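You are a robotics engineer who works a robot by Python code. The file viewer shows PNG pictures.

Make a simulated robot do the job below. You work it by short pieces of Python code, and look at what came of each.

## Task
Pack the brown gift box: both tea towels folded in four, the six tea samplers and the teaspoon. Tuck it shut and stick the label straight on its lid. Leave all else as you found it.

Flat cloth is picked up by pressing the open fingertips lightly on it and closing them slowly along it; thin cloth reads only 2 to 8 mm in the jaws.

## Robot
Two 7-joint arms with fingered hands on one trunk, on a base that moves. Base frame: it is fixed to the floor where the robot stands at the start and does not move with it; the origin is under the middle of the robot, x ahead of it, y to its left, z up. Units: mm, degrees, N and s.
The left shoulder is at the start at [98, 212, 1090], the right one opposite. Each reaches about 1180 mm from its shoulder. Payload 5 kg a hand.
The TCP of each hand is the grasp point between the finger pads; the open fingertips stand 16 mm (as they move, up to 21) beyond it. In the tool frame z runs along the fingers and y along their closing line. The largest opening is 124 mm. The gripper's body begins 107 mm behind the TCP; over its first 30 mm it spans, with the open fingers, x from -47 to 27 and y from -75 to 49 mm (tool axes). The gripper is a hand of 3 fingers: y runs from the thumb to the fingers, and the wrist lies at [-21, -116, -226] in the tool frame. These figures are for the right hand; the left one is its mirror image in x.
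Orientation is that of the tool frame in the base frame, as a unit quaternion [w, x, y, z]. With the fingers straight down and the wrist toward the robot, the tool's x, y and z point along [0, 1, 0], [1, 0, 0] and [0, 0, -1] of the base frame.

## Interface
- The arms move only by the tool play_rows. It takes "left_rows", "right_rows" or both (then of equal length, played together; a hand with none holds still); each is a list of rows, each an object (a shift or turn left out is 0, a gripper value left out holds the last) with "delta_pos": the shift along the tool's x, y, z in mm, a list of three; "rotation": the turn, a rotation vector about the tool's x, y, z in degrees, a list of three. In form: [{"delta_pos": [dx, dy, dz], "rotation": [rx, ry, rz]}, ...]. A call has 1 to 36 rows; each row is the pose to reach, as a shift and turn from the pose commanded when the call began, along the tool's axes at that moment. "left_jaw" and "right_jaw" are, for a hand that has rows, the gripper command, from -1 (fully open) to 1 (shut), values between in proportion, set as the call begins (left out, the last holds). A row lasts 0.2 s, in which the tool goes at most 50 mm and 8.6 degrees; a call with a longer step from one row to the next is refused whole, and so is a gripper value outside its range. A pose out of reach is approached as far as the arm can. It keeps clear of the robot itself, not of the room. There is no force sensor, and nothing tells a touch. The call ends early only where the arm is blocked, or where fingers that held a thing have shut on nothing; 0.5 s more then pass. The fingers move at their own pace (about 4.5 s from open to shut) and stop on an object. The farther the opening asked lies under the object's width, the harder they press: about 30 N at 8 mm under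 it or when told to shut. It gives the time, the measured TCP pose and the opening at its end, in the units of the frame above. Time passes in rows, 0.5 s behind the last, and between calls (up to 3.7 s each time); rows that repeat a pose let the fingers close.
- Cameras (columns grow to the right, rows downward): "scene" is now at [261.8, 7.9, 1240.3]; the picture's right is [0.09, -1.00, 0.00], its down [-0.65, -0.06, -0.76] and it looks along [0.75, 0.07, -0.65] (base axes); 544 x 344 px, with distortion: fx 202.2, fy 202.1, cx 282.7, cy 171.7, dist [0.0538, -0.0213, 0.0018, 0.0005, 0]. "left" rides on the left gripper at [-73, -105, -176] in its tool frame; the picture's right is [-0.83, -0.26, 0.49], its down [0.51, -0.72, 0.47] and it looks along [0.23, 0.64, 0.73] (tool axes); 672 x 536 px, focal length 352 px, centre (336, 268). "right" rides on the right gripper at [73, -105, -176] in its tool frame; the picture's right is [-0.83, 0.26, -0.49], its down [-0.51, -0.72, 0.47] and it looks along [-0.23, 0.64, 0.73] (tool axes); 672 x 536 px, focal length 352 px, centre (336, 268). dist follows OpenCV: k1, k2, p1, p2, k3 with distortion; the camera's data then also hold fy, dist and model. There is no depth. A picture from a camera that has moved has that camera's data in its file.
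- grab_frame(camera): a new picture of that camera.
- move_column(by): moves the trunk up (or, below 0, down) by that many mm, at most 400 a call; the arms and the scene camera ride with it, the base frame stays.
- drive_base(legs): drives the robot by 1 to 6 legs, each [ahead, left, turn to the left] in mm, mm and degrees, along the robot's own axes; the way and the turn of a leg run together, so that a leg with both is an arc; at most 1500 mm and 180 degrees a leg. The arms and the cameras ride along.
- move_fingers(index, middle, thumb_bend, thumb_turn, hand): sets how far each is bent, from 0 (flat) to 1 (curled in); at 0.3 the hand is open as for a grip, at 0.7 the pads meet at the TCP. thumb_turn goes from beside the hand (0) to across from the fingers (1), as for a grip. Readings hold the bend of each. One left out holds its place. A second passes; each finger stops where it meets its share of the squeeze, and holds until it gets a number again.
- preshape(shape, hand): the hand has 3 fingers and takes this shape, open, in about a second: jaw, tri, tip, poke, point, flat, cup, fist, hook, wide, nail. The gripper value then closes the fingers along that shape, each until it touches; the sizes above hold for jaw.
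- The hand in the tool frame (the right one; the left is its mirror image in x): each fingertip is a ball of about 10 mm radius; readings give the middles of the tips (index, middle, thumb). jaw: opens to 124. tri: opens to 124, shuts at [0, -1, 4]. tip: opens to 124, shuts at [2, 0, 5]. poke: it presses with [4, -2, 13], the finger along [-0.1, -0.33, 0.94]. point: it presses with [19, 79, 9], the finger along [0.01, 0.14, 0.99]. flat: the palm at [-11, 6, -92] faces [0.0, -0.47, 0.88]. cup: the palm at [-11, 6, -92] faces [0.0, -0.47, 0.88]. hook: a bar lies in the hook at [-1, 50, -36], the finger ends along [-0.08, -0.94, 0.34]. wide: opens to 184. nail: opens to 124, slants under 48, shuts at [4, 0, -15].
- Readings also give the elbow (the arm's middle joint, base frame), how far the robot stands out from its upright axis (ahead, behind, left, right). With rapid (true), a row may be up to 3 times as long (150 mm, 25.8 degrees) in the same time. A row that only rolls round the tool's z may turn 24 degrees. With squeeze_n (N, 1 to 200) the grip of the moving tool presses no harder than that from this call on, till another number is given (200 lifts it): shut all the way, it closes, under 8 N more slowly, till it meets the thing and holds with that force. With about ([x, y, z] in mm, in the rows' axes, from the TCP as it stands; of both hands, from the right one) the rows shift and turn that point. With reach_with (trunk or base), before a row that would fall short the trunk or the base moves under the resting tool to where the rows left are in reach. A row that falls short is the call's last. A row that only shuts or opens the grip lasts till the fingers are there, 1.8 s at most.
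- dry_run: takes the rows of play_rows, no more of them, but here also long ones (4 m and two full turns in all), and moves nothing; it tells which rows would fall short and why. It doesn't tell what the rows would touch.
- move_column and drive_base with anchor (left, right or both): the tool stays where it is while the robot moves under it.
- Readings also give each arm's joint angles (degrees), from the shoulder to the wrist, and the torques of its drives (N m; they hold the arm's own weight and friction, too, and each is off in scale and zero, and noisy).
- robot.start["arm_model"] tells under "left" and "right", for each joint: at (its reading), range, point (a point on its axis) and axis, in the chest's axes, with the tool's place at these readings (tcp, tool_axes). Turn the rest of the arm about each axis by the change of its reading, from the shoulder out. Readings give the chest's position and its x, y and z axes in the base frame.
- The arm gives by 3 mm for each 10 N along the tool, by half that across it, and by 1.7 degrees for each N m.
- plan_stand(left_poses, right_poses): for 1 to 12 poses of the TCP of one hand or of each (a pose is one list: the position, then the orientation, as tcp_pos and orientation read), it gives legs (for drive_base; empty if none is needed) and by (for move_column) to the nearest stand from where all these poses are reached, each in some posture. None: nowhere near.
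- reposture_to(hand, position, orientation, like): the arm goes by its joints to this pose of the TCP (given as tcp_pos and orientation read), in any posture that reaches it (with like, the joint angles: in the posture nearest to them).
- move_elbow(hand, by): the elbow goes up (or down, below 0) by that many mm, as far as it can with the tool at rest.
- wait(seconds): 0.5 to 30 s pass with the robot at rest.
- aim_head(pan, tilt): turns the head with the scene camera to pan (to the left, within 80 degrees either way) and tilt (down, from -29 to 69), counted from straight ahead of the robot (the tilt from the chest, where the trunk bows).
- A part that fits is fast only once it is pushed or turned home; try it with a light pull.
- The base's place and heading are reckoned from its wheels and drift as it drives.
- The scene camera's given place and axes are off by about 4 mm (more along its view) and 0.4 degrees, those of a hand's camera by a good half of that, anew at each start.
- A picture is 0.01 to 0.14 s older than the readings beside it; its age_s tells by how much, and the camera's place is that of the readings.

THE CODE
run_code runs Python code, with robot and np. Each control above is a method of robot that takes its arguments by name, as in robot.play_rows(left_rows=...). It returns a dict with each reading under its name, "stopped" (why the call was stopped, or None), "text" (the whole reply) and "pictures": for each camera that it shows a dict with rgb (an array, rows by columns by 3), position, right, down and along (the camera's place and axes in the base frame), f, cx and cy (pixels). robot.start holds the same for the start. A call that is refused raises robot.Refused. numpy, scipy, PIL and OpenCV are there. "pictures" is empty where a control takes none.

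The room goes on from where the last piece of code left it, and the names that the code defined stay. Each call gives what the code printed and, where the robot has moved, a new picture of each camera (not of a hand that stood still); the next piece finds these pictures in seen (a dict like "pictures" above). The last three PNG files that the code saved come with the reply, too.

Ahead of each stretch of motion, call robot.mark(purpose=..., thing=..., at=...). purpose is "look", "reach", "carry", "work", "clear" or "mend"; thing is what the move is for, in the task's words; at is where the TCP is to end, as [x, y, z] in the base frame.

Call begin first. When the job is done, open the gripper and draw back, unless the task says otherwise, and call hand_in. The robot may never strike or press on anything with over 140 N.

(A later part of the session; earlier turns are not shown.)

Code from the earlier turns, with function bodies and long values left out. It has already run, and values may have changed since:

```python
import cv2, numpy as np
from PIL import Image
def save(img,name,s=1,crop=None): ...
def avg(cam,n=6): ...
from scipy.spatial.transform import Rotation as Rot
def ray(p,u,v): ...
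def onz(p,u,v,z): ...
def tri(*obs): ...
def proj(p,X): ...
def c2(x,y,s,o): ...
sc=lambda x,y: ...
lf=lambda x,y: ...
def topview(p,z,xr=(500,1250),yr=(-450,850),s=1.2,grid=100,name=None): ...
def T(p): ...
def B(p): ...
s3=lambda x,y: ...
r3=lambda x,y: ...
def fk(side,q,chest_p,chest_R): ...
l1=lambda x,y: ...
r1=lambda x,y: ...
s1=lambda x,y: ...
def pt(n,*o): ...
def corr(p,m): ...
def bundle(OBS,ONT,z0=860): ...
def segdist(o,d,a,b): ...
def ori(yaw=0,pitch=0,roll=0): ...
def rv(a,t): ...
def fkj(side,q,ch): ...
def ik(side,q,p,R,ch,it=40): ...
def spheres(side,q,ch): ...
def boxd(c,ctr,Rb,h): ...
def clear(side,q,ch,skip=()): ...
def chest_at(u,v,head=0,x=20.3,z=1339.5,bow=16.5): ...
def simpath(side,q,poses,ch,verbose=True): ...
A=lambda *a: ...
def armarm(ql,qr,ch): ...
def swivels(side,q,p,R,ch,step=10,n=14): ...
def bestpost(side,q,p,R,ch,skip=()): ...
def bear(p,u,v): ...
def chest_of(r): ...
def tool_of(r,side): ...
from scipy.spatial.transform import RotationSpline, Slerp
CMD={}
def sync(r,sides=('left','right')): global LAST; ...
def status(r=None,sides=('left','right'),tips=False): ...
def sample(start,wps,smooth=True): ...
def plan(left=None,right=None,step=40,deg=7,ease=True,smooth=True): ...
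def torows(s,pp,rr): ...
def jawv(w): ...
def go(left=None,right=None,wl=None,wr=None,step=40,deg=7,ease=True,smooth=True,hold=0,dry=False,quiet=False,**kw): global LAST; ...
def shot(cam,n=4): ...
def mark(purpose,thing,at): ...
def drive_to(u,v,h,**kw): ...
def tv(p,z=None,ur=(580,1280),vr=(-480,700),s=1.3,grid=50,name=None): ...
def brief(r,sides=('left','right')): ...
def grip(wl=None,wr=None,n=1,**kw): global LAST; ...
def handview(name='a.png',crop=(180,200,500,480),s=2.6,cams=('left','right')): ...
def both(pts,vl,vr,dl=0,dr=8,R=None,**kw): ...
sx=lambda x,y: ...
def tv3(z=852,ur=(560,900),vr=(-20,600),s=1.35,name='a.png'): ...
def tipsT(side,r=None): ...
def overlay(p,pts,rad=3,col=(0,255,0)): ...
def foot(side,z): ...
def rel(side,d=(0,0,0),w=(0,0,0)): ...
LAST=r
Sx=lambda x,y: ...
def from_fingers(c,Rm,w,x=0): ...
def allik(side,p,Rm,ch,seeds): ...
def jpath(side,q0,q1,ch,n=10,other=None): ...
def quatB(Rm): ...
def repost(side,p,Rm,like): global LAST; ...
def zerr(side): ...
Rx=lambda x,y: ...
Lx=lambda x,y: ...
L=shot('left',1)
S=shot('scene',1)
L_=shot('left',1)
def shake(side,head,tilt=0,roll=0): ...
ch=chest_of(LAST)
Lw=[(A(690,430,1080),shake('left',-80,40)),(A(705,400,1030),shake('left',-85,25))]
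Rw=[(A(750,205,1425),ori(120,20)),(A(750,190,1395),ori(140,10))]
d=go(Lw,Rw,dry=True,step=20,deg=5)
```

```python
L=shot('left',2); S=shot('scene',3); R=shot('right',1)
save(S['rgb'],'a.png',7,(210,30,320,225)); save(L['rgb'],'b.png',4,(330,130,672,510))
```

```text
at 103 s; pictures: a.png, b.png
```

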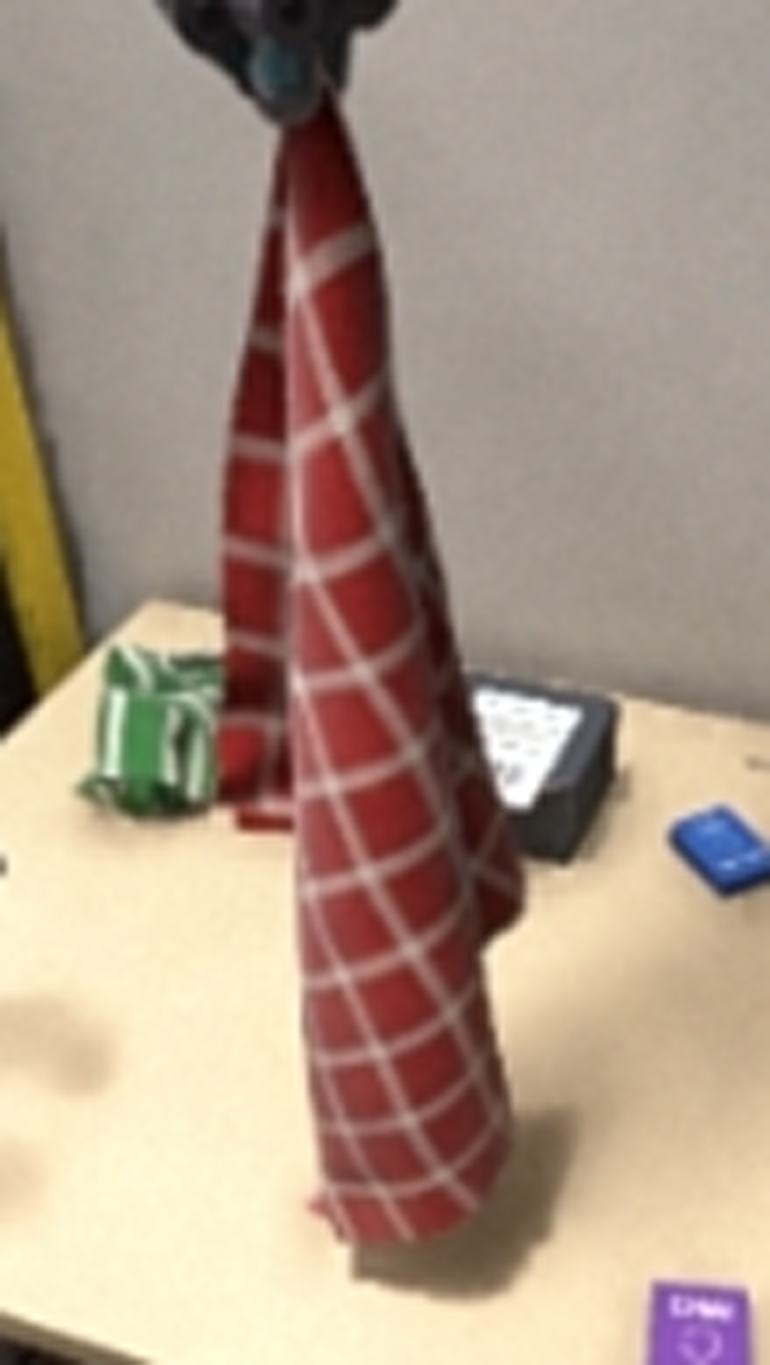

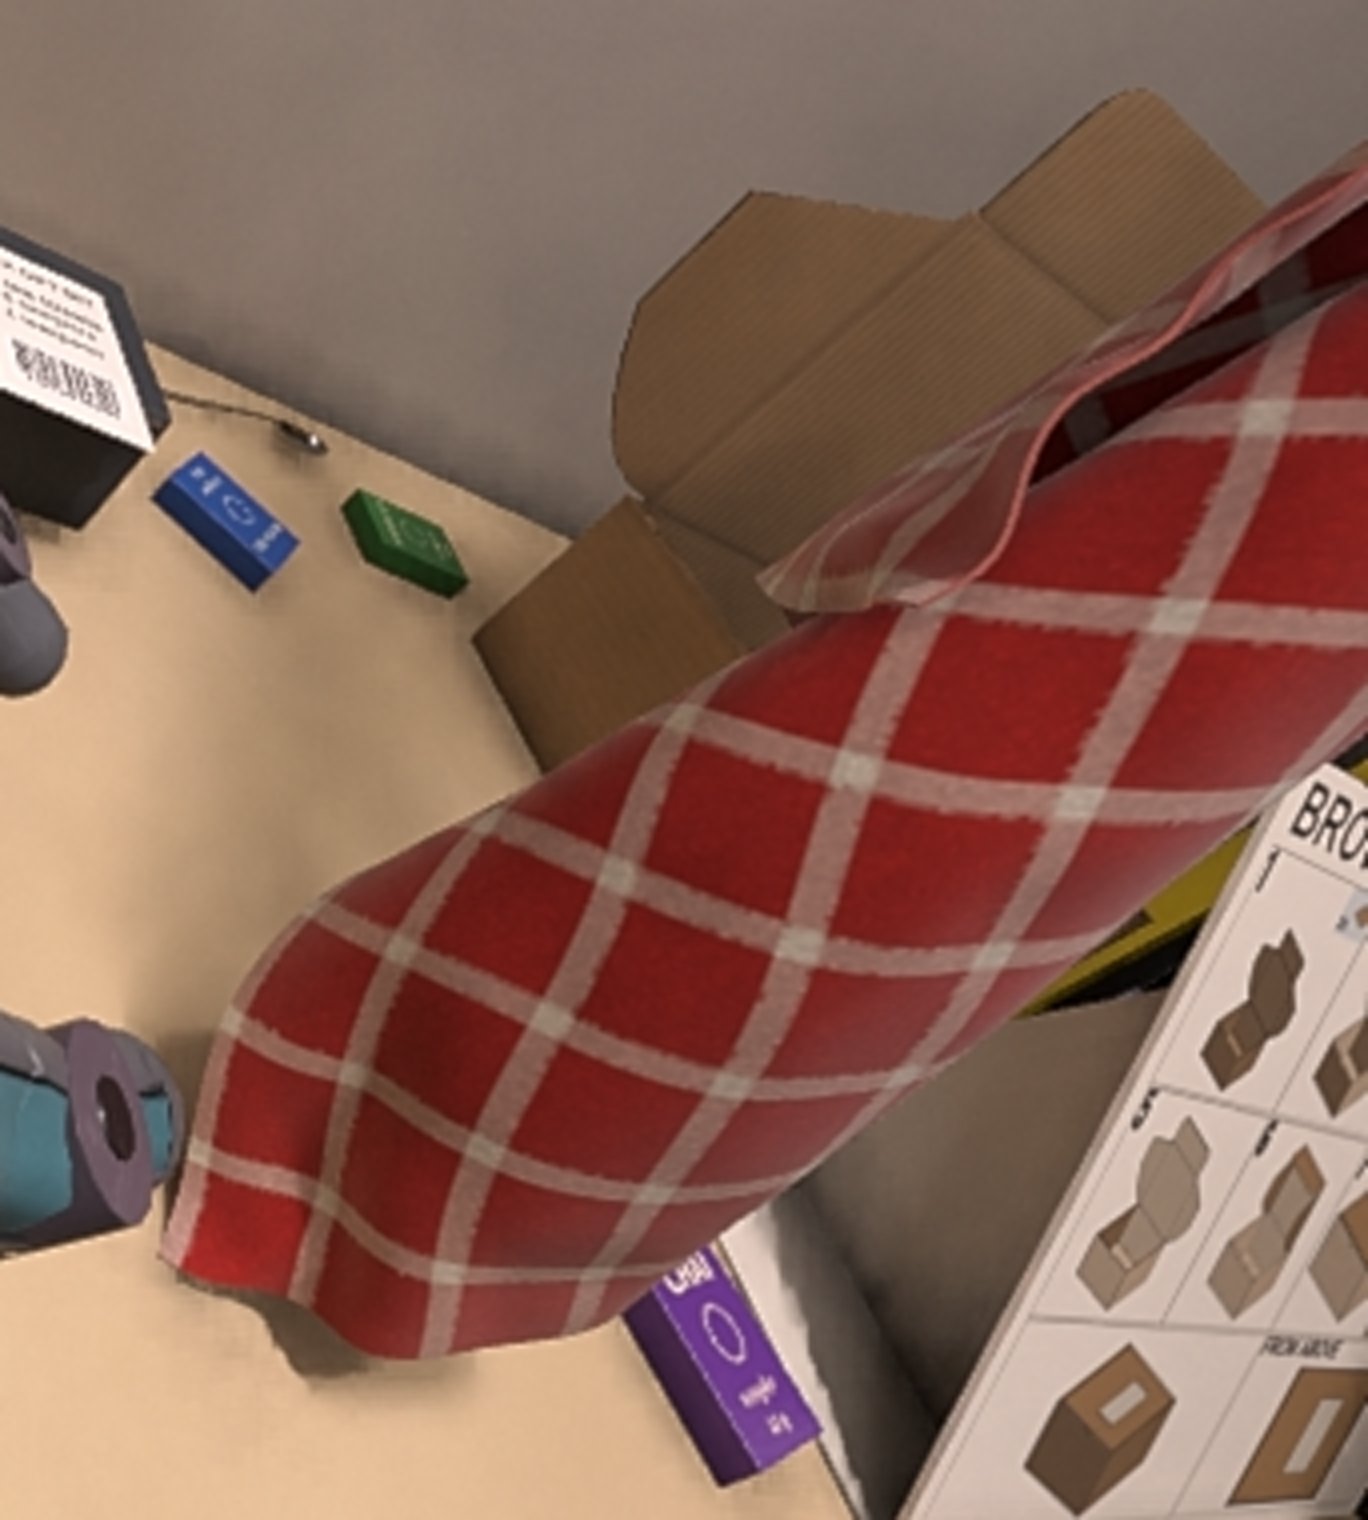

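```python
Lx=lambda x,y:(L,*c2(x,y,4,(330,130))); Sx=lambda x,y:(S,*c2(x,y,7,(210,30)))
FRc=pt('FR',Lx(930,606),Sx(218,810)); pt('FL',Lx(160,1260),Sx(308,1207))
def epi(pa,ob,ts,name,crop,s):
    o,d=ray(*ob); im=cv2.resize(pa['rgb'][crop[1]:crop[3],crop[0]:crop[2]],None,fx=s,fy=s,interpolation=cv2.INTER_CUBIC)
    return im
def drawepi(im,pa,crop,s,ob,ts,col):
    o,d=ray(*ob)
    for t in ts:
        x,y=(proj(pa,o+d*t)[0]-crop[:2]+0.5)*s-0.5; cv2.circle(im,(int(x),int(y)),3,col,-1); cv2.putText(im,str(int(t)),(int(x)+3,int(y)-3),0,0.4,col,1)
crop=(480,150,672,330); im=cv2.resize(L['rgb'][150:330,480:672],None,fx=7,fy=7,interpolation=cv2.INTER_CUBIC)
for ob,col in [(Sx(218,810),(0,255,0)),(Sx(270,808),(0,255,255)),(Sx(219,720),(255,255,0)),(Sx(223,635),(255,0,255))]: drawepi(im,L,crop,7,ob,range(600,800,20),col)
Image.fromarray(im).save('a.png'); print(T(S['position']),T(L['position']))
```

```text
FR [ 733.5  250.3 1120.3] [1.2, 1.2]
FL [722.7 232.  853.9] [2.2, 2.2]
[ 313.6  -23.3 1501.3] [ 592.2  519.  1169.1]
at 103 s; pictures: a.png
```

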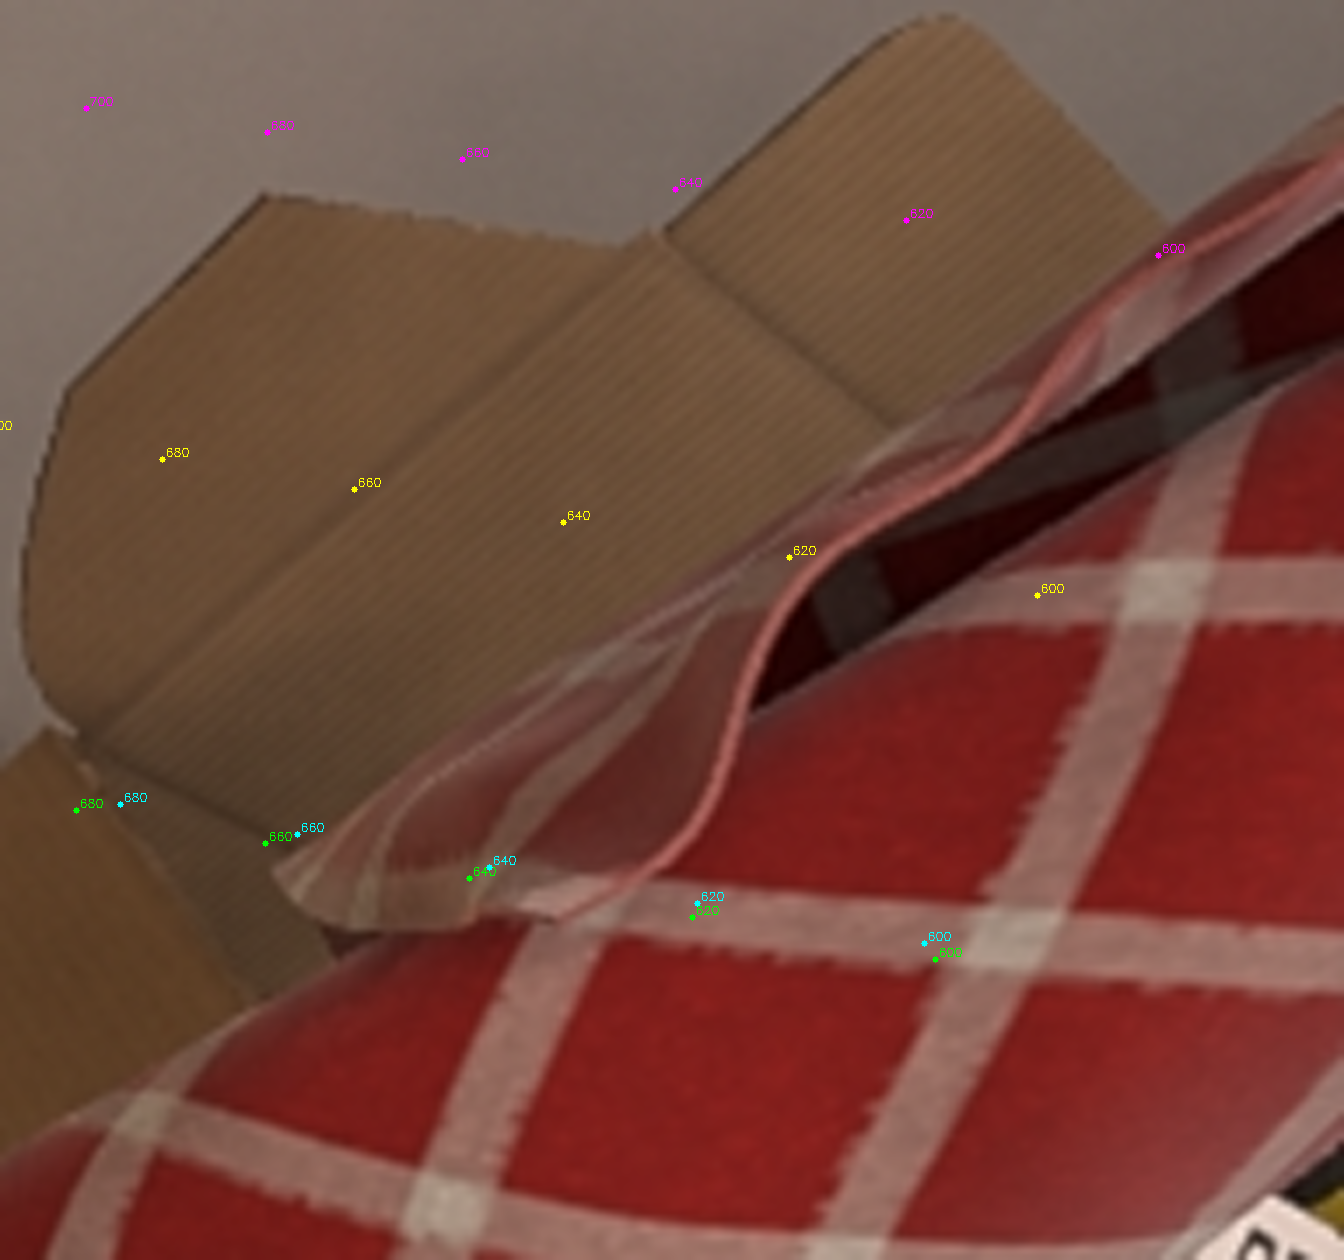

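```python
Rg=shake('left',-68,12); M=A(746,234,1137); pg=M-Rg@A(0,0,4.5)
wp=[(pg-Rg[:,2]*65,Rg)]
simpath('left',LAST['left_joint angles'],wp+[(pg,Rg)],ch)
d=go(wp+[(pg,Rg)],dry=True)
if 'every row' in d['text']:
    mark('mend','red tea towel',pg)
    r=go(wp,wl=40,step=25)
    L=shot('left',2); S=shot('scene',3)
    tg=[pg+Rg@np.array(t) for t in LAST['left_fingertips']]
    save(overlay(S,tg,1)['rgb'],'a.png',10,(190,90,300,190)); save(overlay(L,tg)['rgb'],'b.png',4,(280,180,560,450))
```

```text
left [ 720.5  297.  1151.4] err 0 q [ 15.  82. -15. 123. 153.  -4.   3.] elb [ 125.  627. 1255.] {'fence': (13, 'elbow'), 'table': (278, 'wrist'), 'disp': (362, 'knuckle')}
left [ 744.4  238.1 1137.9] err 0 q [ 57.  80. -59. 125. 153.   5.   3.] elb [ 182.  629. 1255.] {'fence': (11, 'elbow'), 'table': (263, 'wrist'), 'disp': (327, 'knuckle')}
7 rows: every row is in reach
t 105.9 stopped None base [163.0, -26.1, 20.4] chest [ 178.7  -56.9 1339.6]
left tcp [ 721.   297.3 1151.7] err [0.4 0.3 0.3] [-0.   0.1  0.1] w 38.7 elb [ 123.2  625.  1246.8] q [ 14.  81. -13. 123. 138.  -4.  18.] {'fence': (15, 'elbow'), 'disp': (362, 'knuckle'), 'sign': (407, 'thumb')}
at 106 s; pictures: scene, left, a.png, b.png
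```

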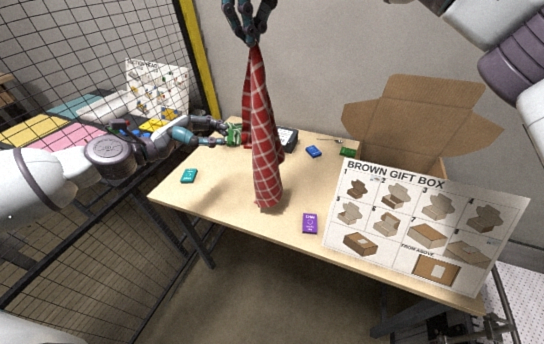

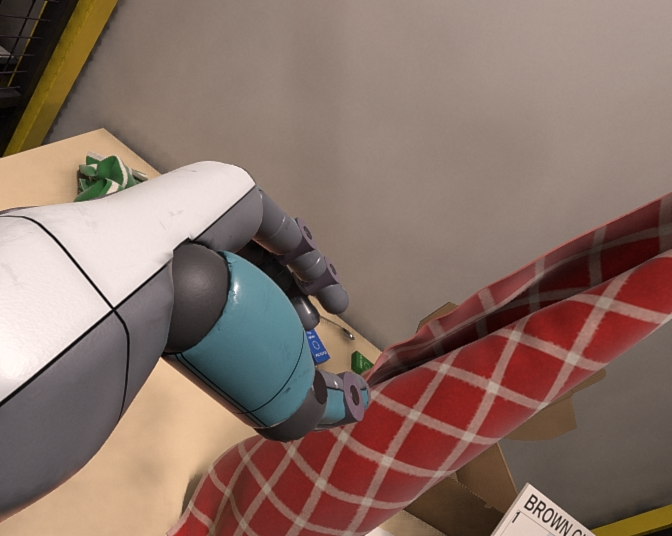

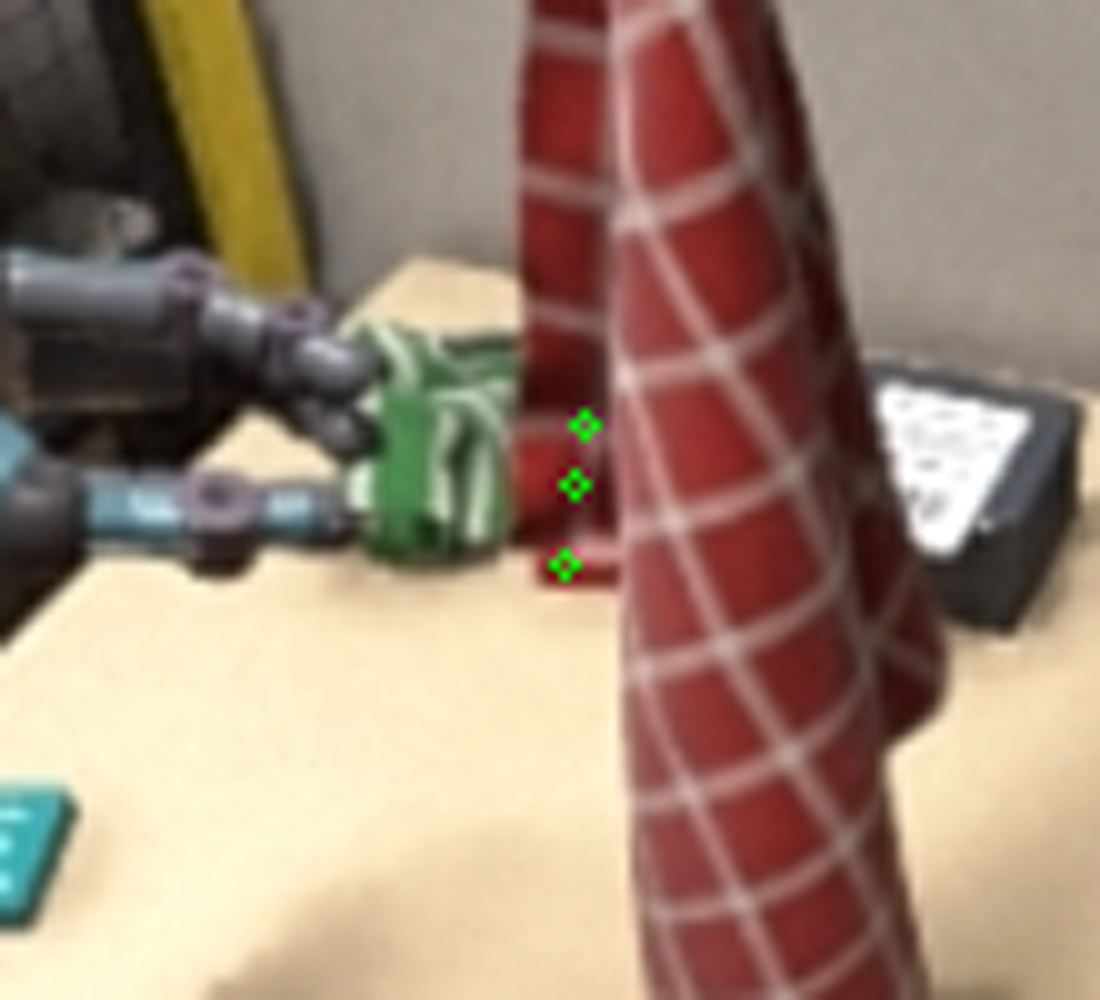

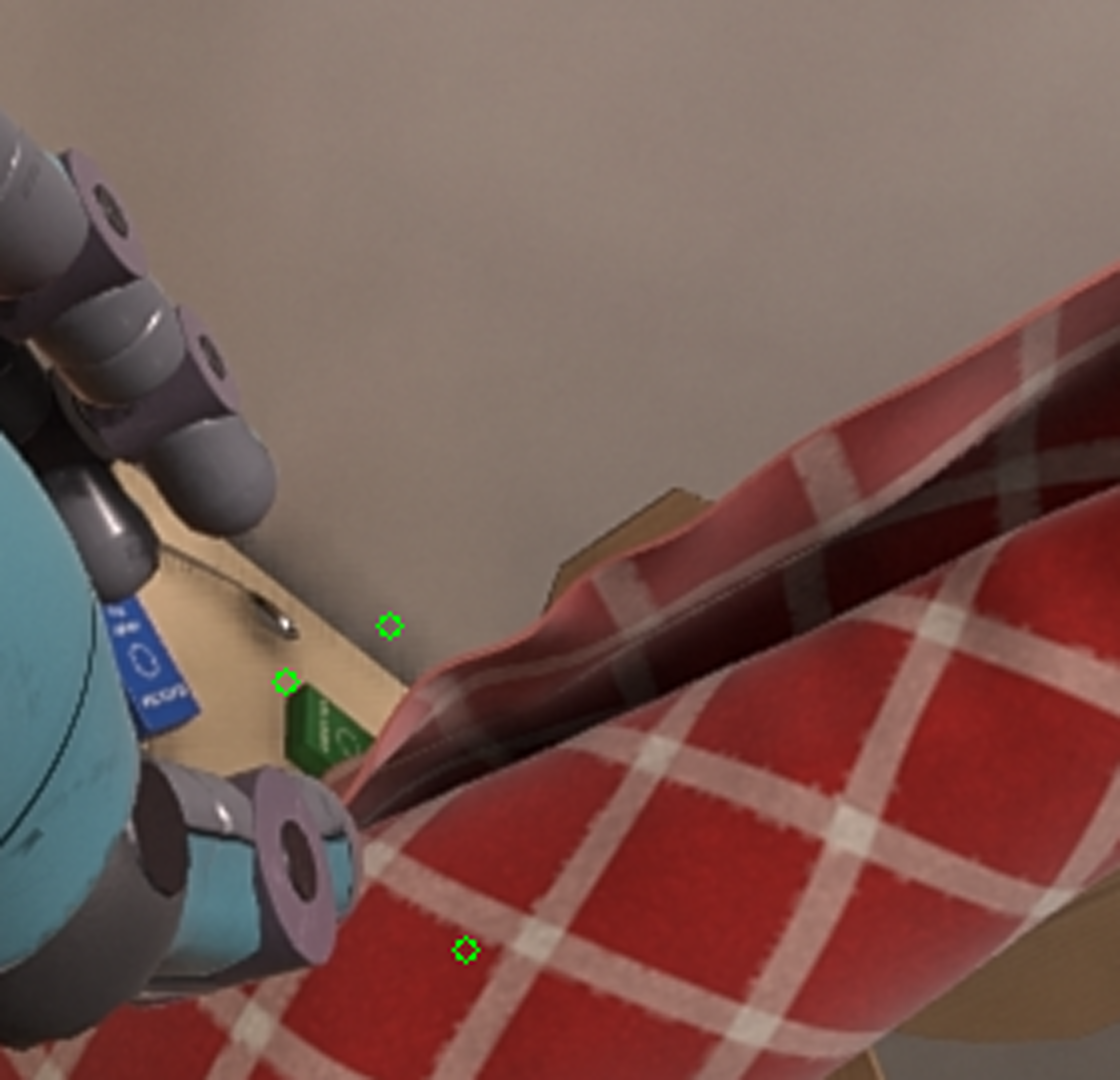

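```python
Lx=lambda x,y:(L,*c2(x,y,4,(280,180))); Sx=lambda x,y:(S,*c2(x,y,10,(190,90)))
e1=pt('stripe1',Lx(432,690),Sx(514,425)); e2=pt('stripe2',Lx(612,565),Sx(520,303))
print('tips told',tipsT('left'),'\n seen',pt('index',Lx(222,480),Sx(345,360)),pt('thumb',Lx(305,845),Sx(320,505)))
print('in tool',(e1-pg)@Rg,(e2-pg)@Rg)
```

```text
stripe1 [ 746.3  249.7 1158.2] [2.0, 2.0]
stripe2 [ 753.1  245.1 1195.3] [2.0, 2.0]
index [ 750.7  306.3 1163.5] [3.4, 3.4]
thumb [ 694.9  283.9 1156.8] [2.1, 2.1]
tips told [[ 751.7  302.3 1158.4]
 [ 750.   307.2 1134.4]
 [ 693.3  281.9 1151.1]] 
 seen [ 750.7  306.3 1163.5] [ 694.9  283.9 1156.8]
in tool [-17.7   6.1 -14.1] [-55.4  10.7 -15.1]
at 106 s; pictures: none, as the robot has not moved
```

```python
r=go([(pg+Rg@A(3,3,2),Rg)],step=15,quiet=True); brief(r,['left'])
r=grip(wl=0)
L=shot('left',1); S=shot('scene',2)
Image.fromarray(np.hstack([cv2.resize(S['rgb'][100:180,200:290],None,fx=9,fy=9,interpolation=cv2.INTER_CUBIC),cv2.resize(L['rgb'][220:460,240:500],None,fx=3,fy=3,interpolation=cv2.INTER_CUBIC)])).save('a.png')
```

```text
left cmd [ 747.6  238.  1134.6] err [0.6 0.2 0.6] [-0.1  0.1  0.2] w 38.7 [[-8.1, 30.3, 5.4], [16.5, 30.7, 5.3], [-0.2, -31.4, 4.0]] [18.05, 20.82, 16.05, 4.52, -0.59, 0.05, -0.23]
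t 110.3 None
left cmd [ 747.6  238.  1134.6] err [0.6 0.2 0.4] [-0.1  0.1  0.2] w 0.0 [[-9.1, 2.5, 5.7], [18.3, 2.3, 3.9], [3.0, -9.8, 3.6]] [18.09, 21.33, 15.75, 4.46, -0.52, 0.13, -0.25]
at 111 s; pictures: scene, left, a.png
```

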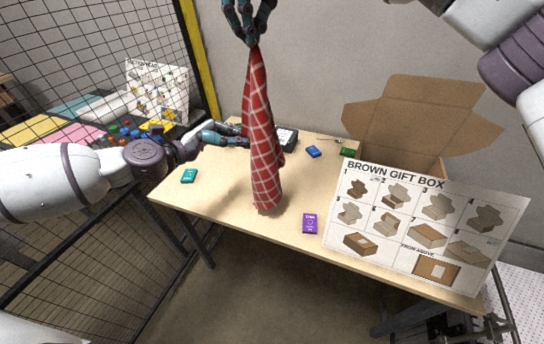

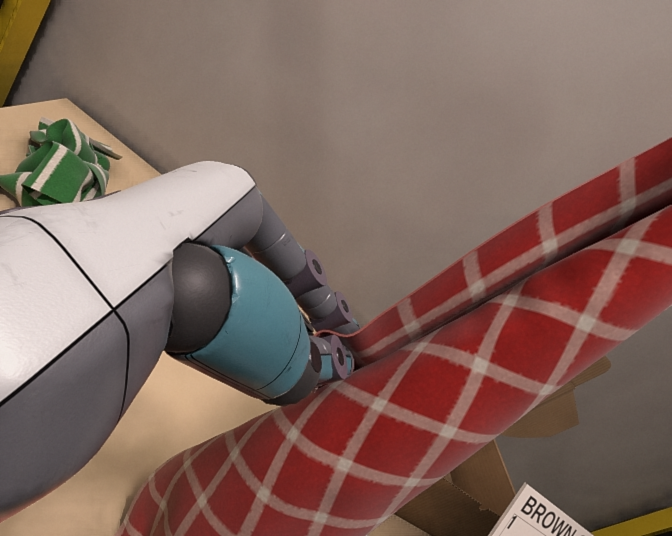

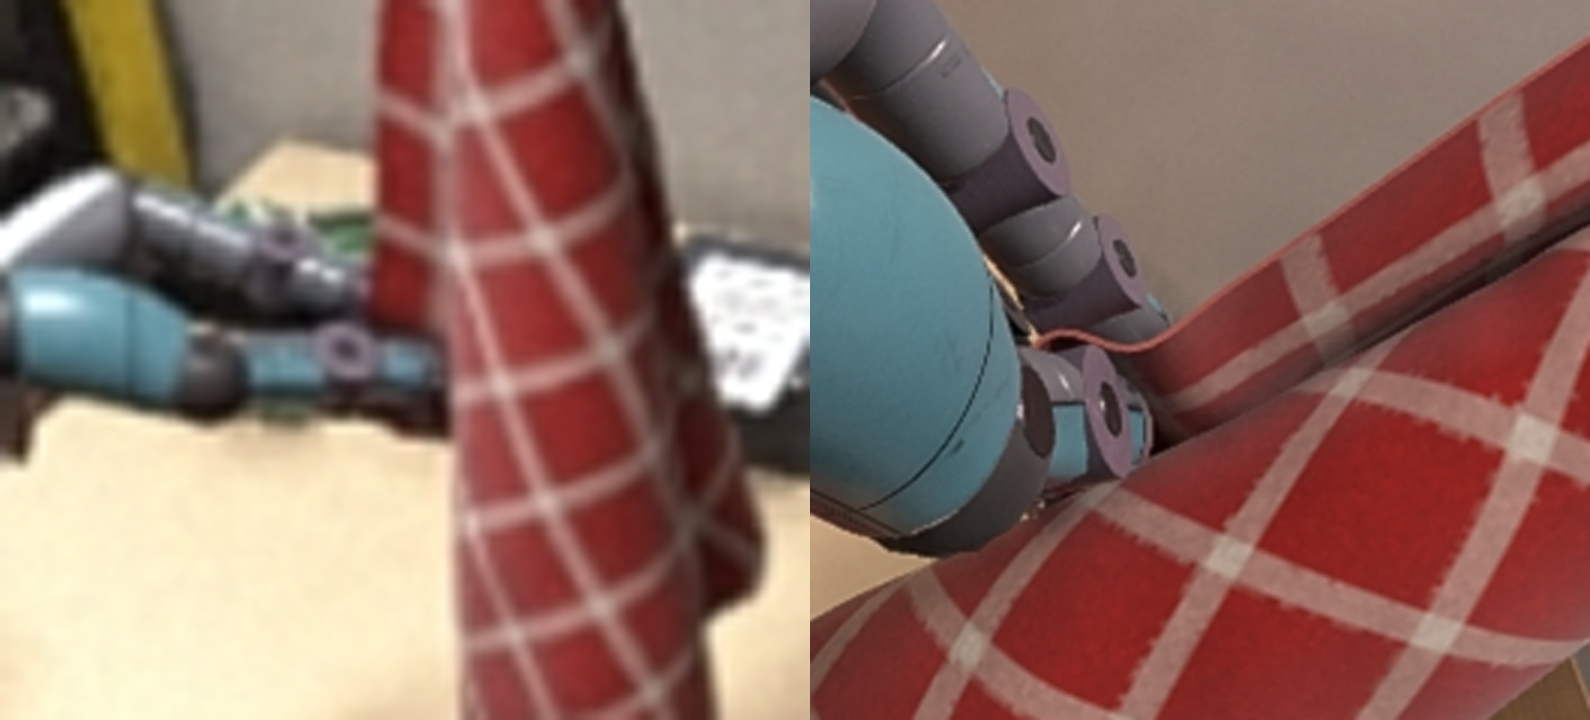

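```python
def simboth(Lw,Rw):
    ch=chest_of(LAST); ql=LAST['left_joint angles']; qr=LAST['right_joint angles']
    for a,b in zip(Lw,Rw):
        ql=simpath('left',ql,[a],ch); qr=simpath('right',qr,[b],ch); print('   gap',armarm(ql,qr,ch),'sep',round(np.linalg.norm(a[0]-b[0])))
def mid(Ra,Rb,t): return Slerp([0,1],Rot.from_matrix([Ra,Rb]))([t]).as_matrix()[0]
RL=ori(-55,0); RR=ori(65,10)
Lw=[(A(880,330,1260),mid(CMD['left'][1],RL,0.6)),(A(922,490,1335),RL)]
Rw=[(A(690,270,1390),mid(CMD['right'][1],RR,0.6)),(A(660,490,1335),RR)]
Lw2=[(A(922,455,1285),RL),(A(922,130,950),ori(-65,0))]; Rw2=[(A(660,455,1285),RR),(A(660,130,950),ori(55,10))]
simboth(Lw+Lw2,Rw+Rw2); go(Lw+Lw2,Rw+Rw2,dry=True);
```

```text
left [ 880.  330. 1260.] err 0 q [107.  61. -81.  84. 129. -56. -13.] elb [ 365.  592. 1340.] {'fence': (48, 'elbow'), 'wall': (351, 'knuckle'), 'disp': (391, 'knuckle')}
right [ 690.  270. 1390.] err 0 q [125.  18. -82.  95. 115. -55.  -7.] elb [ 682. -309. 1488.] {'sign': (298, 'elbow'), 'lid': (372, 'elbow'), 'fence': (413, 'knuckle')}
   gap (101, 'cam', 'knuckle') sep 238
left [ 922.  490. 1335.] err 0 q [119.  46. -82.  50. 117. -89. -55.] elb [ 460.  524. 1418.] {'fence': (68, 'fore'), 'wall': (318, 'knuckle'), 'disp': (491, 'knuckle')}
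right [ 660.  490. 1335.] err 0 q [138.  -8. -99.  81.  92. -44.  44.] elb [ 614. -100. 1571.] {'fence': (196, 'knuckle'), 'sign': (398, 'elbow'), 'lid': (473, 'elbow')}
   gap (8, 'fore', 'knuckle') sep 262
left [ 922.  455. 1285.] err 0 q [116.  49. -82.  59. 117. -82. -51.] elb [ 447.  539. 1393.] {'fence': (83, 'fore'), 'wall': (318, 'knuckle'), 'disp': (433, 'knuckle')}
right [ 660.  455. 1285.] err 0 q [ 137.   -4. -103.   90.   86.  -40.   51.] elb [ 628. -129. 1566.] {'fence': (231, 'knuckle'), 'sign': (389, 'elbow'), 'lid': (459, 'elbow')}
   gap (32, 'fore', 'knuckle') sep 262
left [922. 130. 950.] err 0 q [ 95.  37. -91.  80. 105. -50. -39.] elb [ 519.  469. 1252.] {'disp': (121, 'knuckle'), 'flaps': (146, 'knuckle'), 'table': (153, 'knuckle')}
right [660. 130. 950.] err 0 q [ 112.   27. -122.  127.   20.  -47.   88.] elb [ 693. -387. 1357.] {'sign': (105, 'fore'), 'table': (152, 'thumb'), 'bfront': (272, 'fore')}
   gap (120, 'cam', 'knuckle') sep 262
31 rows: every row is in reach
at 112 s; pictures: scene
```

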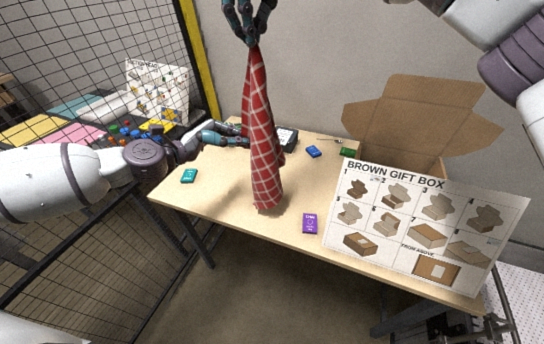

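```python
RL=ori(-68,0); RR=ori(60,10)
Lw=[(A(885,320,1265),mid(CMD['left'][1],RL,0.6)),(A(924,455,1335),RL)]
Rw=[(A(690,255,1390),mid(CMD['right'][1],RR,0.6)),(A(662,445,1335),RR)]
simboth(Lw,Rw); d=go(Lw,Rw,dry=True,step=22,deg=5.5)
if 'every row' in d['text']:
    mark('mend','red tea towel',Lw[-1][0])
    r=go(Lw,Rw,step=22,deg=5.5)
```

```text
left [ 885.  320. 1265.] err 0 q [ 97.  56. -66.  80. 127. -65. -19.] elb [ 395.  575. 1302.] {'fence': (65, 'elbow'), 'wall': (344, 'knuckle'), 'disp': (393, 'knuckle')}
right [ 690.  255. 1390.] err 0 q [126.  20. -83.  98. 113. -54.  -3.] elb [ 678. -328. 1494.] {'sign': (305, 'elbow'), 'lid': (378, 'elbow'), 'fence': (428, 'knuckle')}
   gap (127, 'cam', 'knuckle') sep 241
left [ 924.  455. 1335.] err 0 q [115.  41. -70.  46. 112. -98. -63.] elb [ 493.  499. 1401.] {'fence': (94, 'fore'), 'wall': (320, 'knuckle'), 'table': (477, 'elbow')}
right [ 662.  445. 1335.] err 0 q [140.  -3. -99.  89.  87. -46.  53.] elb [ 618. -138. 1588.] {'fence': (242, 'knuckle'), 'sign': (413, 'elbow'), 'lid': (480, 'elbow')}
   gap (16, 'fore', 'knuckle') sep 262
23 rows: every row is in reach
t 117.2 stopped None base [163.0, -26.1, 20.4] chest [ 179.2  -57.1 1340.1]
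left tcp [ 923.   455.4 1335. ] err [-1.   0.4  0. ] [-0.   0.1  0.1] w 0.0 elb [ 490.   501.3 1406. ] q [116.  42. -73.  47. 114. -97. -64.] {'fence': (94, 'fore'), 'wall': (321, 'knuckle'), 'disp': (480, 'knuckle')}
right tcp [ 664.4  444.6 1335. ] err [ 2.4 -0.4  0. ] [ 0.2 -0.2  0.1] w 0.0 elb [ 631.8 -139.9 1565.9] q [136.  -3. -96.  89.  84. -49.  53.] {'fence': (242, 'knuckle'), 'sign': (387, 'elbow'), 'lid': (455, 'elbow')}
at 117 s; pictures: scene, right, left
```

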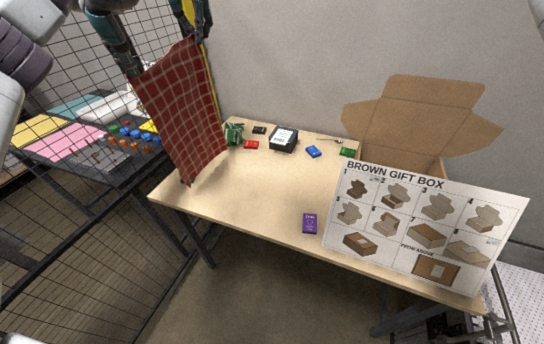

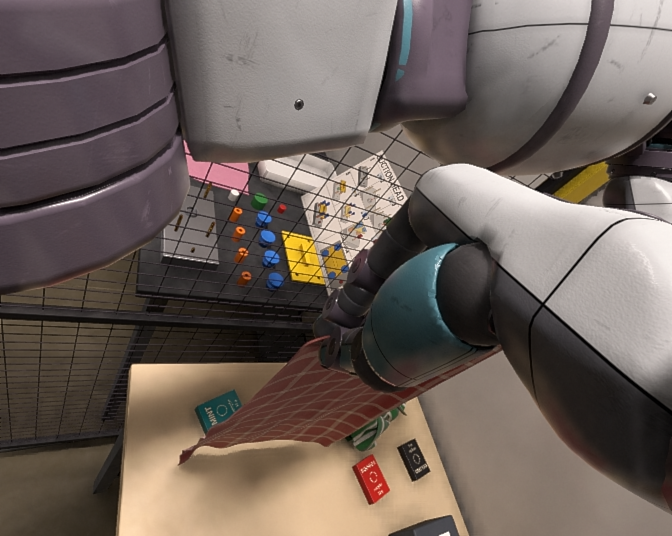

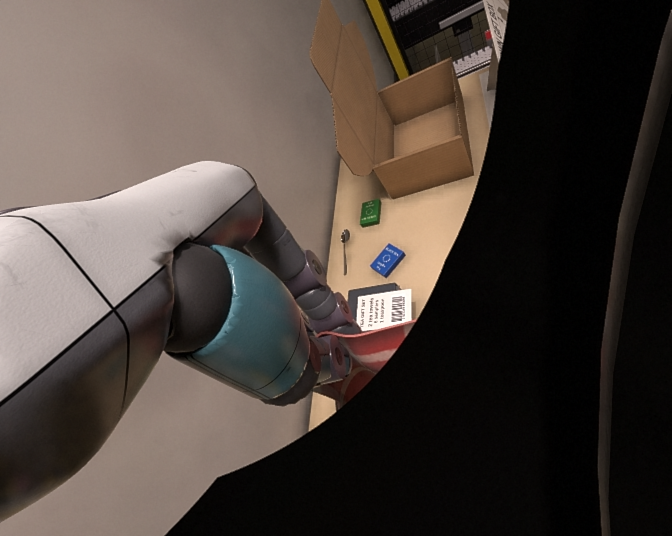

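```python
S=shot('scene',1); R=shot('right',1)
save(S['rgb'],'a.png',8,(140,110,260,210)); save(R['rgb'],'b.png',5,(150,380,400,500))
ch=chest_of(LAST)
for yaw in (-20,-35):
    simpath('left',LAST['left_joint angles'],[(A(850,120,1000),ori(-65)),(A(680,400,1020),ori(-40,35)),(A(550,460,840),ori(yaw,78)),(A(590,440,836),ori(yaw,78))],ch)
```

```text
left [ 850.  120. 1000.] err 0 q [ 93.  44. -84.  96.  96. -54. -27.] elb [ 476.  511. 1249.] {'fence': (129, 'elbow'), 'sign': (136, 'knuckle'), 'bfront': (198, 'knuckle')}
left [ 680.  400. 1020.] err 0 q [ -7.  85.   2. 112. 162. -25. -94.] elb [ 108.  628. 1281.] {'fence': (12, 'elbow'), 'table': (187, 'thumb'), 'disp': (383, 'knuckle')}
left [550. 460. 840.] err 0 q [  -9.   25.   21.   88.  163.  -64. -127.] elb [-22. 345. 936.] {'table': (99, 'knuckle'), 'fence': (113, 'fore'), 'sign': (529, 'knuckle')}
left [590. 440. 836.] err 0 q [  -6.   25.   18.   88.  161.  -61. -127.] elb [  4. 342. 923.] {'table': (59, 'knuckle'), 'fence': (133, 'fore'), 'disp': (497, 'knuckle')}
left [ 850.  120. 1000.] err 0 q [ 93.  44. -84.  96.  96. -54. -27.] elb [ 476.  511. 1249.] {'fence': (129, 'elbow'), 'sign': (136, 'knuckle'), 'bfront': (198, 'knuckle')}
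left [ 680.  400. 1020.] err 0 q [ -7.  85.   2. 112. 162. -25. -94.] elb [ 108.  628. 1281.] {'fence': (12, 'elbow'), 'table': (187, 'thumb'), 'disp': (383, 'knuckle')}
left [550. 460. 840.] err 0 q [  -5.   34.   15.   80.  163.  -76. -121.] elb [ 16. 408. 955.] {'fence': (59, 'fore'), 'table': (88, 'knuckle'), 'disp': (537, 'knuckle')}
left [590. 440. 836.] err 0 q [  -1.   33.   12.   79.  161.  -74. -121.] elb [ 43. 403. 943.] {'table': (49, 'knuckle'), 'fence': (79, 'fore'), 'disp': (493, 'knuckle')}
at 120 s; pictures: a.png, b.png
```

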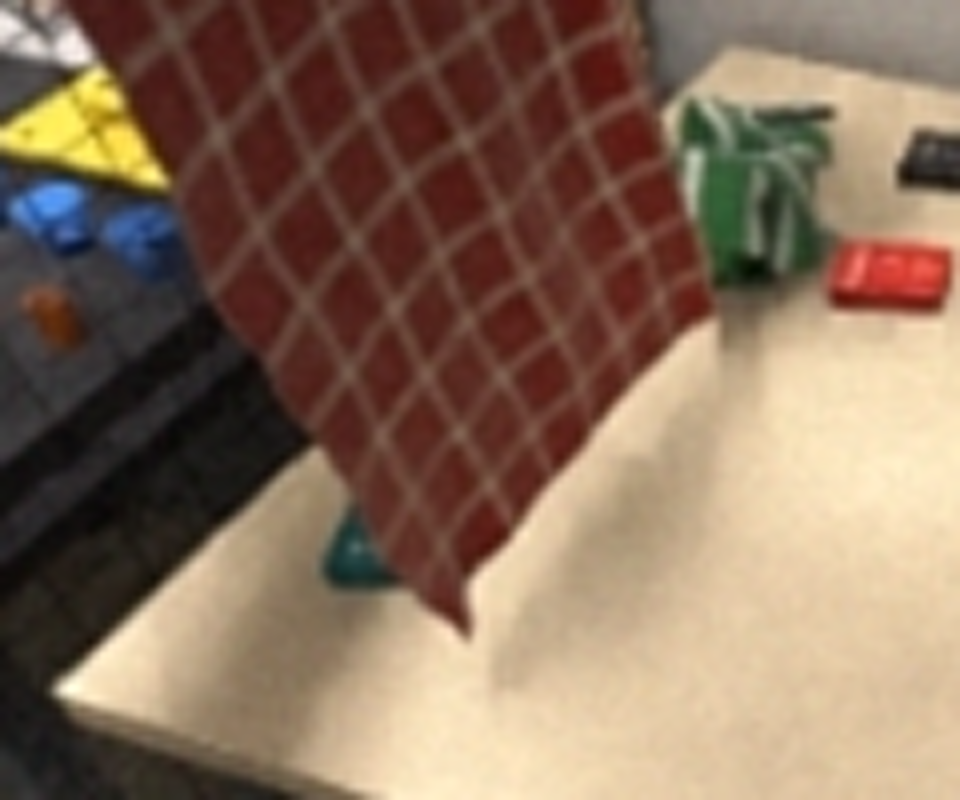

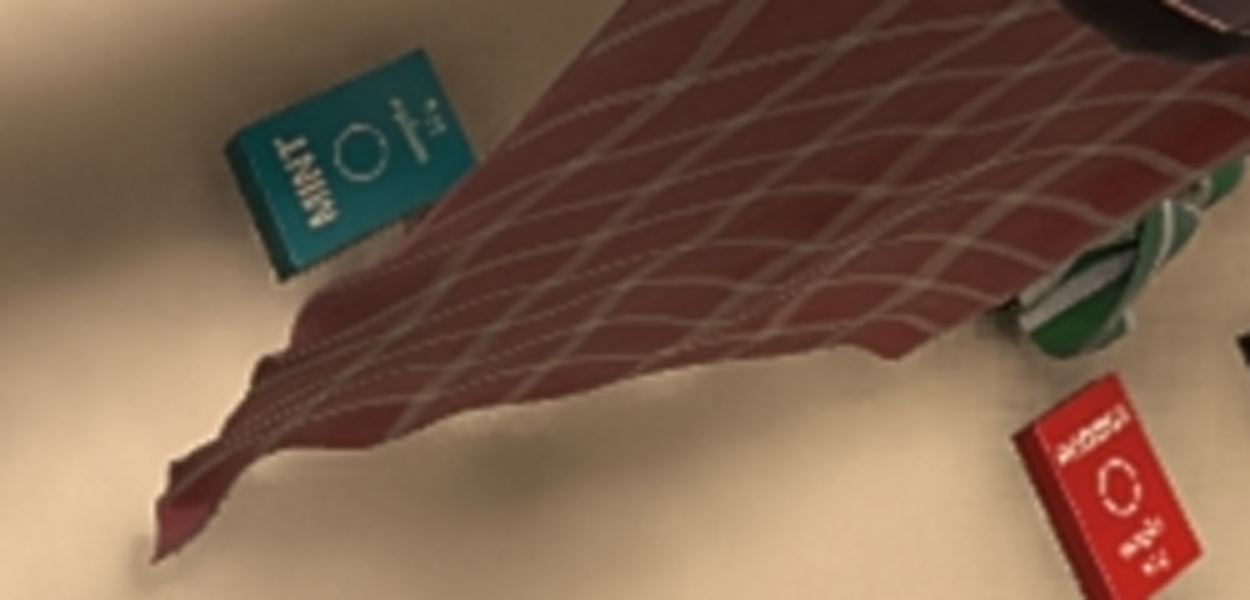

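```python
pt('NL',(S,*c2(468,638,8,(140,110))),(R,*c2(153,562,5,(150,380)))); pt('FL',(S,*c2(714,312,8,(140,110))),(R,*c2(897,358,5,(150,380))))
for v in (440,):
  for yaw,pit in [(-40,78),(-20,78),(0,78),(-50,65),(-20,65)]:
    for nm,seed in (('neg',A(20,60,-30,100,130,-50,-90)),('pos',A(20,60,-30,100,-30,50,60))):
        c=allik('left',A(590,v,838),ori(yaw,pit),ch,[seed])
        if c:
            c=sorted(c,key=lambda t:-t[0])
            for m,x in c[:1]: print(v,yaw,pit,nm,round(m),np.round(x),np.round(fkj('left',x,ch)[2][3]),clear('left',x,ch))
```

```text
NL [680.4 437.6 901.3] [1.4, 1.4]
FL [934.2 448.6 903. ] [0.9, 0.9]
440 -40 78 neg 26 [   8.   19.   29.   76.  138.  -87. -104.] [103. 323. 889.] {'table': (46, 'knuckle'), 'fence': (64, 'fore'), 'disp': (491, 'knuckle')}
440 -40 78 pos 39 [ 2. 48. -9. 76.  2. 76. 46.] [  64.  496. 1013.] {'table': (46, 'knuckle'), 'fence': (63, 'fore'), 'disp': (491, 'knuckle')}
440 -20 78 neg 30 [   3.    8.   36.   88.  134.  -72. -109.] [ 71. 230. 870.] {'table': (60, 'knuckle'), 'fence': (133, 'fore'), 'disp': (497, 'knuckle')}
440 -20 78 pos 56 [-8. 33.  9. 88. -4. 59. 42.] [ -7. 397. 958.] {'table': (60, 'knuckle'), 'fence': (133, 'fore'), 'disp': (497, 'knuckle')}
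440 0 78 neg 20 [  -0.   -3.   38.   97.  135.  -57. -119.] [ 57. 139. 868.] {'table': (66, 'knuckle'), 'fence': (216, 'fore'), 'sign': (457, 'cam')}
440 0 78 pos 47 [-13.  28.   8.  97.  13.  47.  17.] [-45. 352. 951.] {'table': (66, 'knuckle'), 'fence': (216, 'fore'), 'sign': (457, 'cam')}
440 -50 65 neg 27 [  8.  26.  25.  78. 130. -88. -97.] [105. 375. 912.] {'fence': (29, 'fore'), 'table': (39, 'knuckle'), 'disp': (474, 'knuckle')}
440 -50 65 pos 43 [  8.  62. -23.  78.   3.  72.  47.] [  98.  564. 1093.] {'fence': (22, 'fore'), 'table': (39, 'knuckle'), 'disp': (474, 'knuckle')}
440 -20 65 neg 35 [  -2.   12.   34.   96.  125.  -62. -100.] [ 33. 253. 884.] {'table': (57, 'knuckle'), 'fence': (131, 'fore'), 'disp': (486, 'knuckle')}
440 -20 65 pos 48 [-15.  44.   6.  96.   2.  45.  39.] [ -30.  462. 1022.] {'table': (57, 'knuckle'), 'fence': (126, 'fore'), 'disp': (486, 'knuckle')}
at 120 s; pictures: none, as the robot has not moved
```

```python
def pair(pts,uL,uR,RL,RR,dv=10,**kw):
    return go([(A(uL,v+dv,z),RL) for v,z in pts],[(A(uR,v,z),RR) for v,z in pts],**kw)
Lw=[(A(862,452,1305),RL),(A(858,410,1262),RL),(A(858,325,1182),RL)]
Rw=[(A(604,442,1305),RR),(A(600,400,1262),RR),(A(600,315,1182),RR)]
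simboth(Lw,Rw); d=go(Lw,Rw,dry=True,step=16)
if 'every row' in d['text']:
    r=go(Lw,Rw,step=16)
    S=shot('scene',2); R=shot('right',1); L=shot('left',1); tv3(852,ur=(520,960),vr=(150,650),s=1.2)
```

```text
left [ 862.  452. 1305.] err 0 q [112.  52. -72.  65. 117. -93. -57.] elb [ 424.  557. 1374.] {'fence': (73, 'fore'), 'wall': (382, 'knuckle'), 'disp': (465, 'knuckle')}
right [ 604.  442. 1305.] err 0 q [137.  -4. -97.  97.  78. -50.  64.] elb [ 624. -133. 1575.] {'fence': (245, 'knuckle'), 'sign': (398, 'elbow'), 'lid': (467, 'elbow')}
   gap (49, 'fore', 'knuckle') sep 258
left [ 858.  410. 1262.] err 0 q [108.  54. -73.  74. 116. -87. -54.] elb [ 414.  565. 1354.] {'fence': (75, 'elbow'), 'wall': (386, 'knuckle'), 'disp': (417, 'knuckle')}
right [ 600.  400. 1262.] err 0 q [ 136.   -0. -100.  105.   72.  -49.   70.] elb [ 638. -164. 1567.] {'fence': (287, 'knuckle'), 'sign': (383, 'fore'), 'lid': (451, 'elbow')}
   gap (71, 'fore', 'knuckle') sep 258
left [ 858.  325. 1182.] err 0 q [102.  54. -75.  84. 113. -76. -47.] elb [ 417.  563. 1322.] {'fence': (77, 'elbow'), 'disp': (334, 'knuckle'), 'flaps': (348, 'knuckle')}
right [ 600.  315. 1182.] err 0 q [ 132.    8. -105.  118.   58.  -48.   80.] elb [ 667. -227. 1531.] {'sign': (306, 'fore'), 'fence': (372, 'knuckle'), 'table': (386, 'thumb')}
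   gap (112, 'fore', 'knuckle') sep 258
17 rows: every row is in reach
t 124.4 stopped None base [163.0, -26.1, 20.4] chest [ 178.7  -56.9 1339.6]
left tcp [ 857.7  325.9 1182.1] err [-0.3  0.9  0.1] [ 0.2  0.1 -0. ] w 0.0 elb [ 417.4  563.1 1322.1] q [102.  54. -75.  84. 113. -76. -47.] {'fence': (77, 'elbow'), 'disp': (334, 'knuckle'), 'flaps': (348, 'knuckle')}
right tcp [ 601.7  315.9 1182.9] err [1.7 0.9 0.9] [ 0.2 -0.2  0.1] w 0.0 elb [ 687.6 -236.8 1476. ] q [124.  10. -99. 118.  57. -55.  74.] {'sign': (279, 'fore'), 'lid': (361, 'elbow'), 'fence': (371, 'knuckle')}
at 125 s; pictures: scene, right, left, a.png
```

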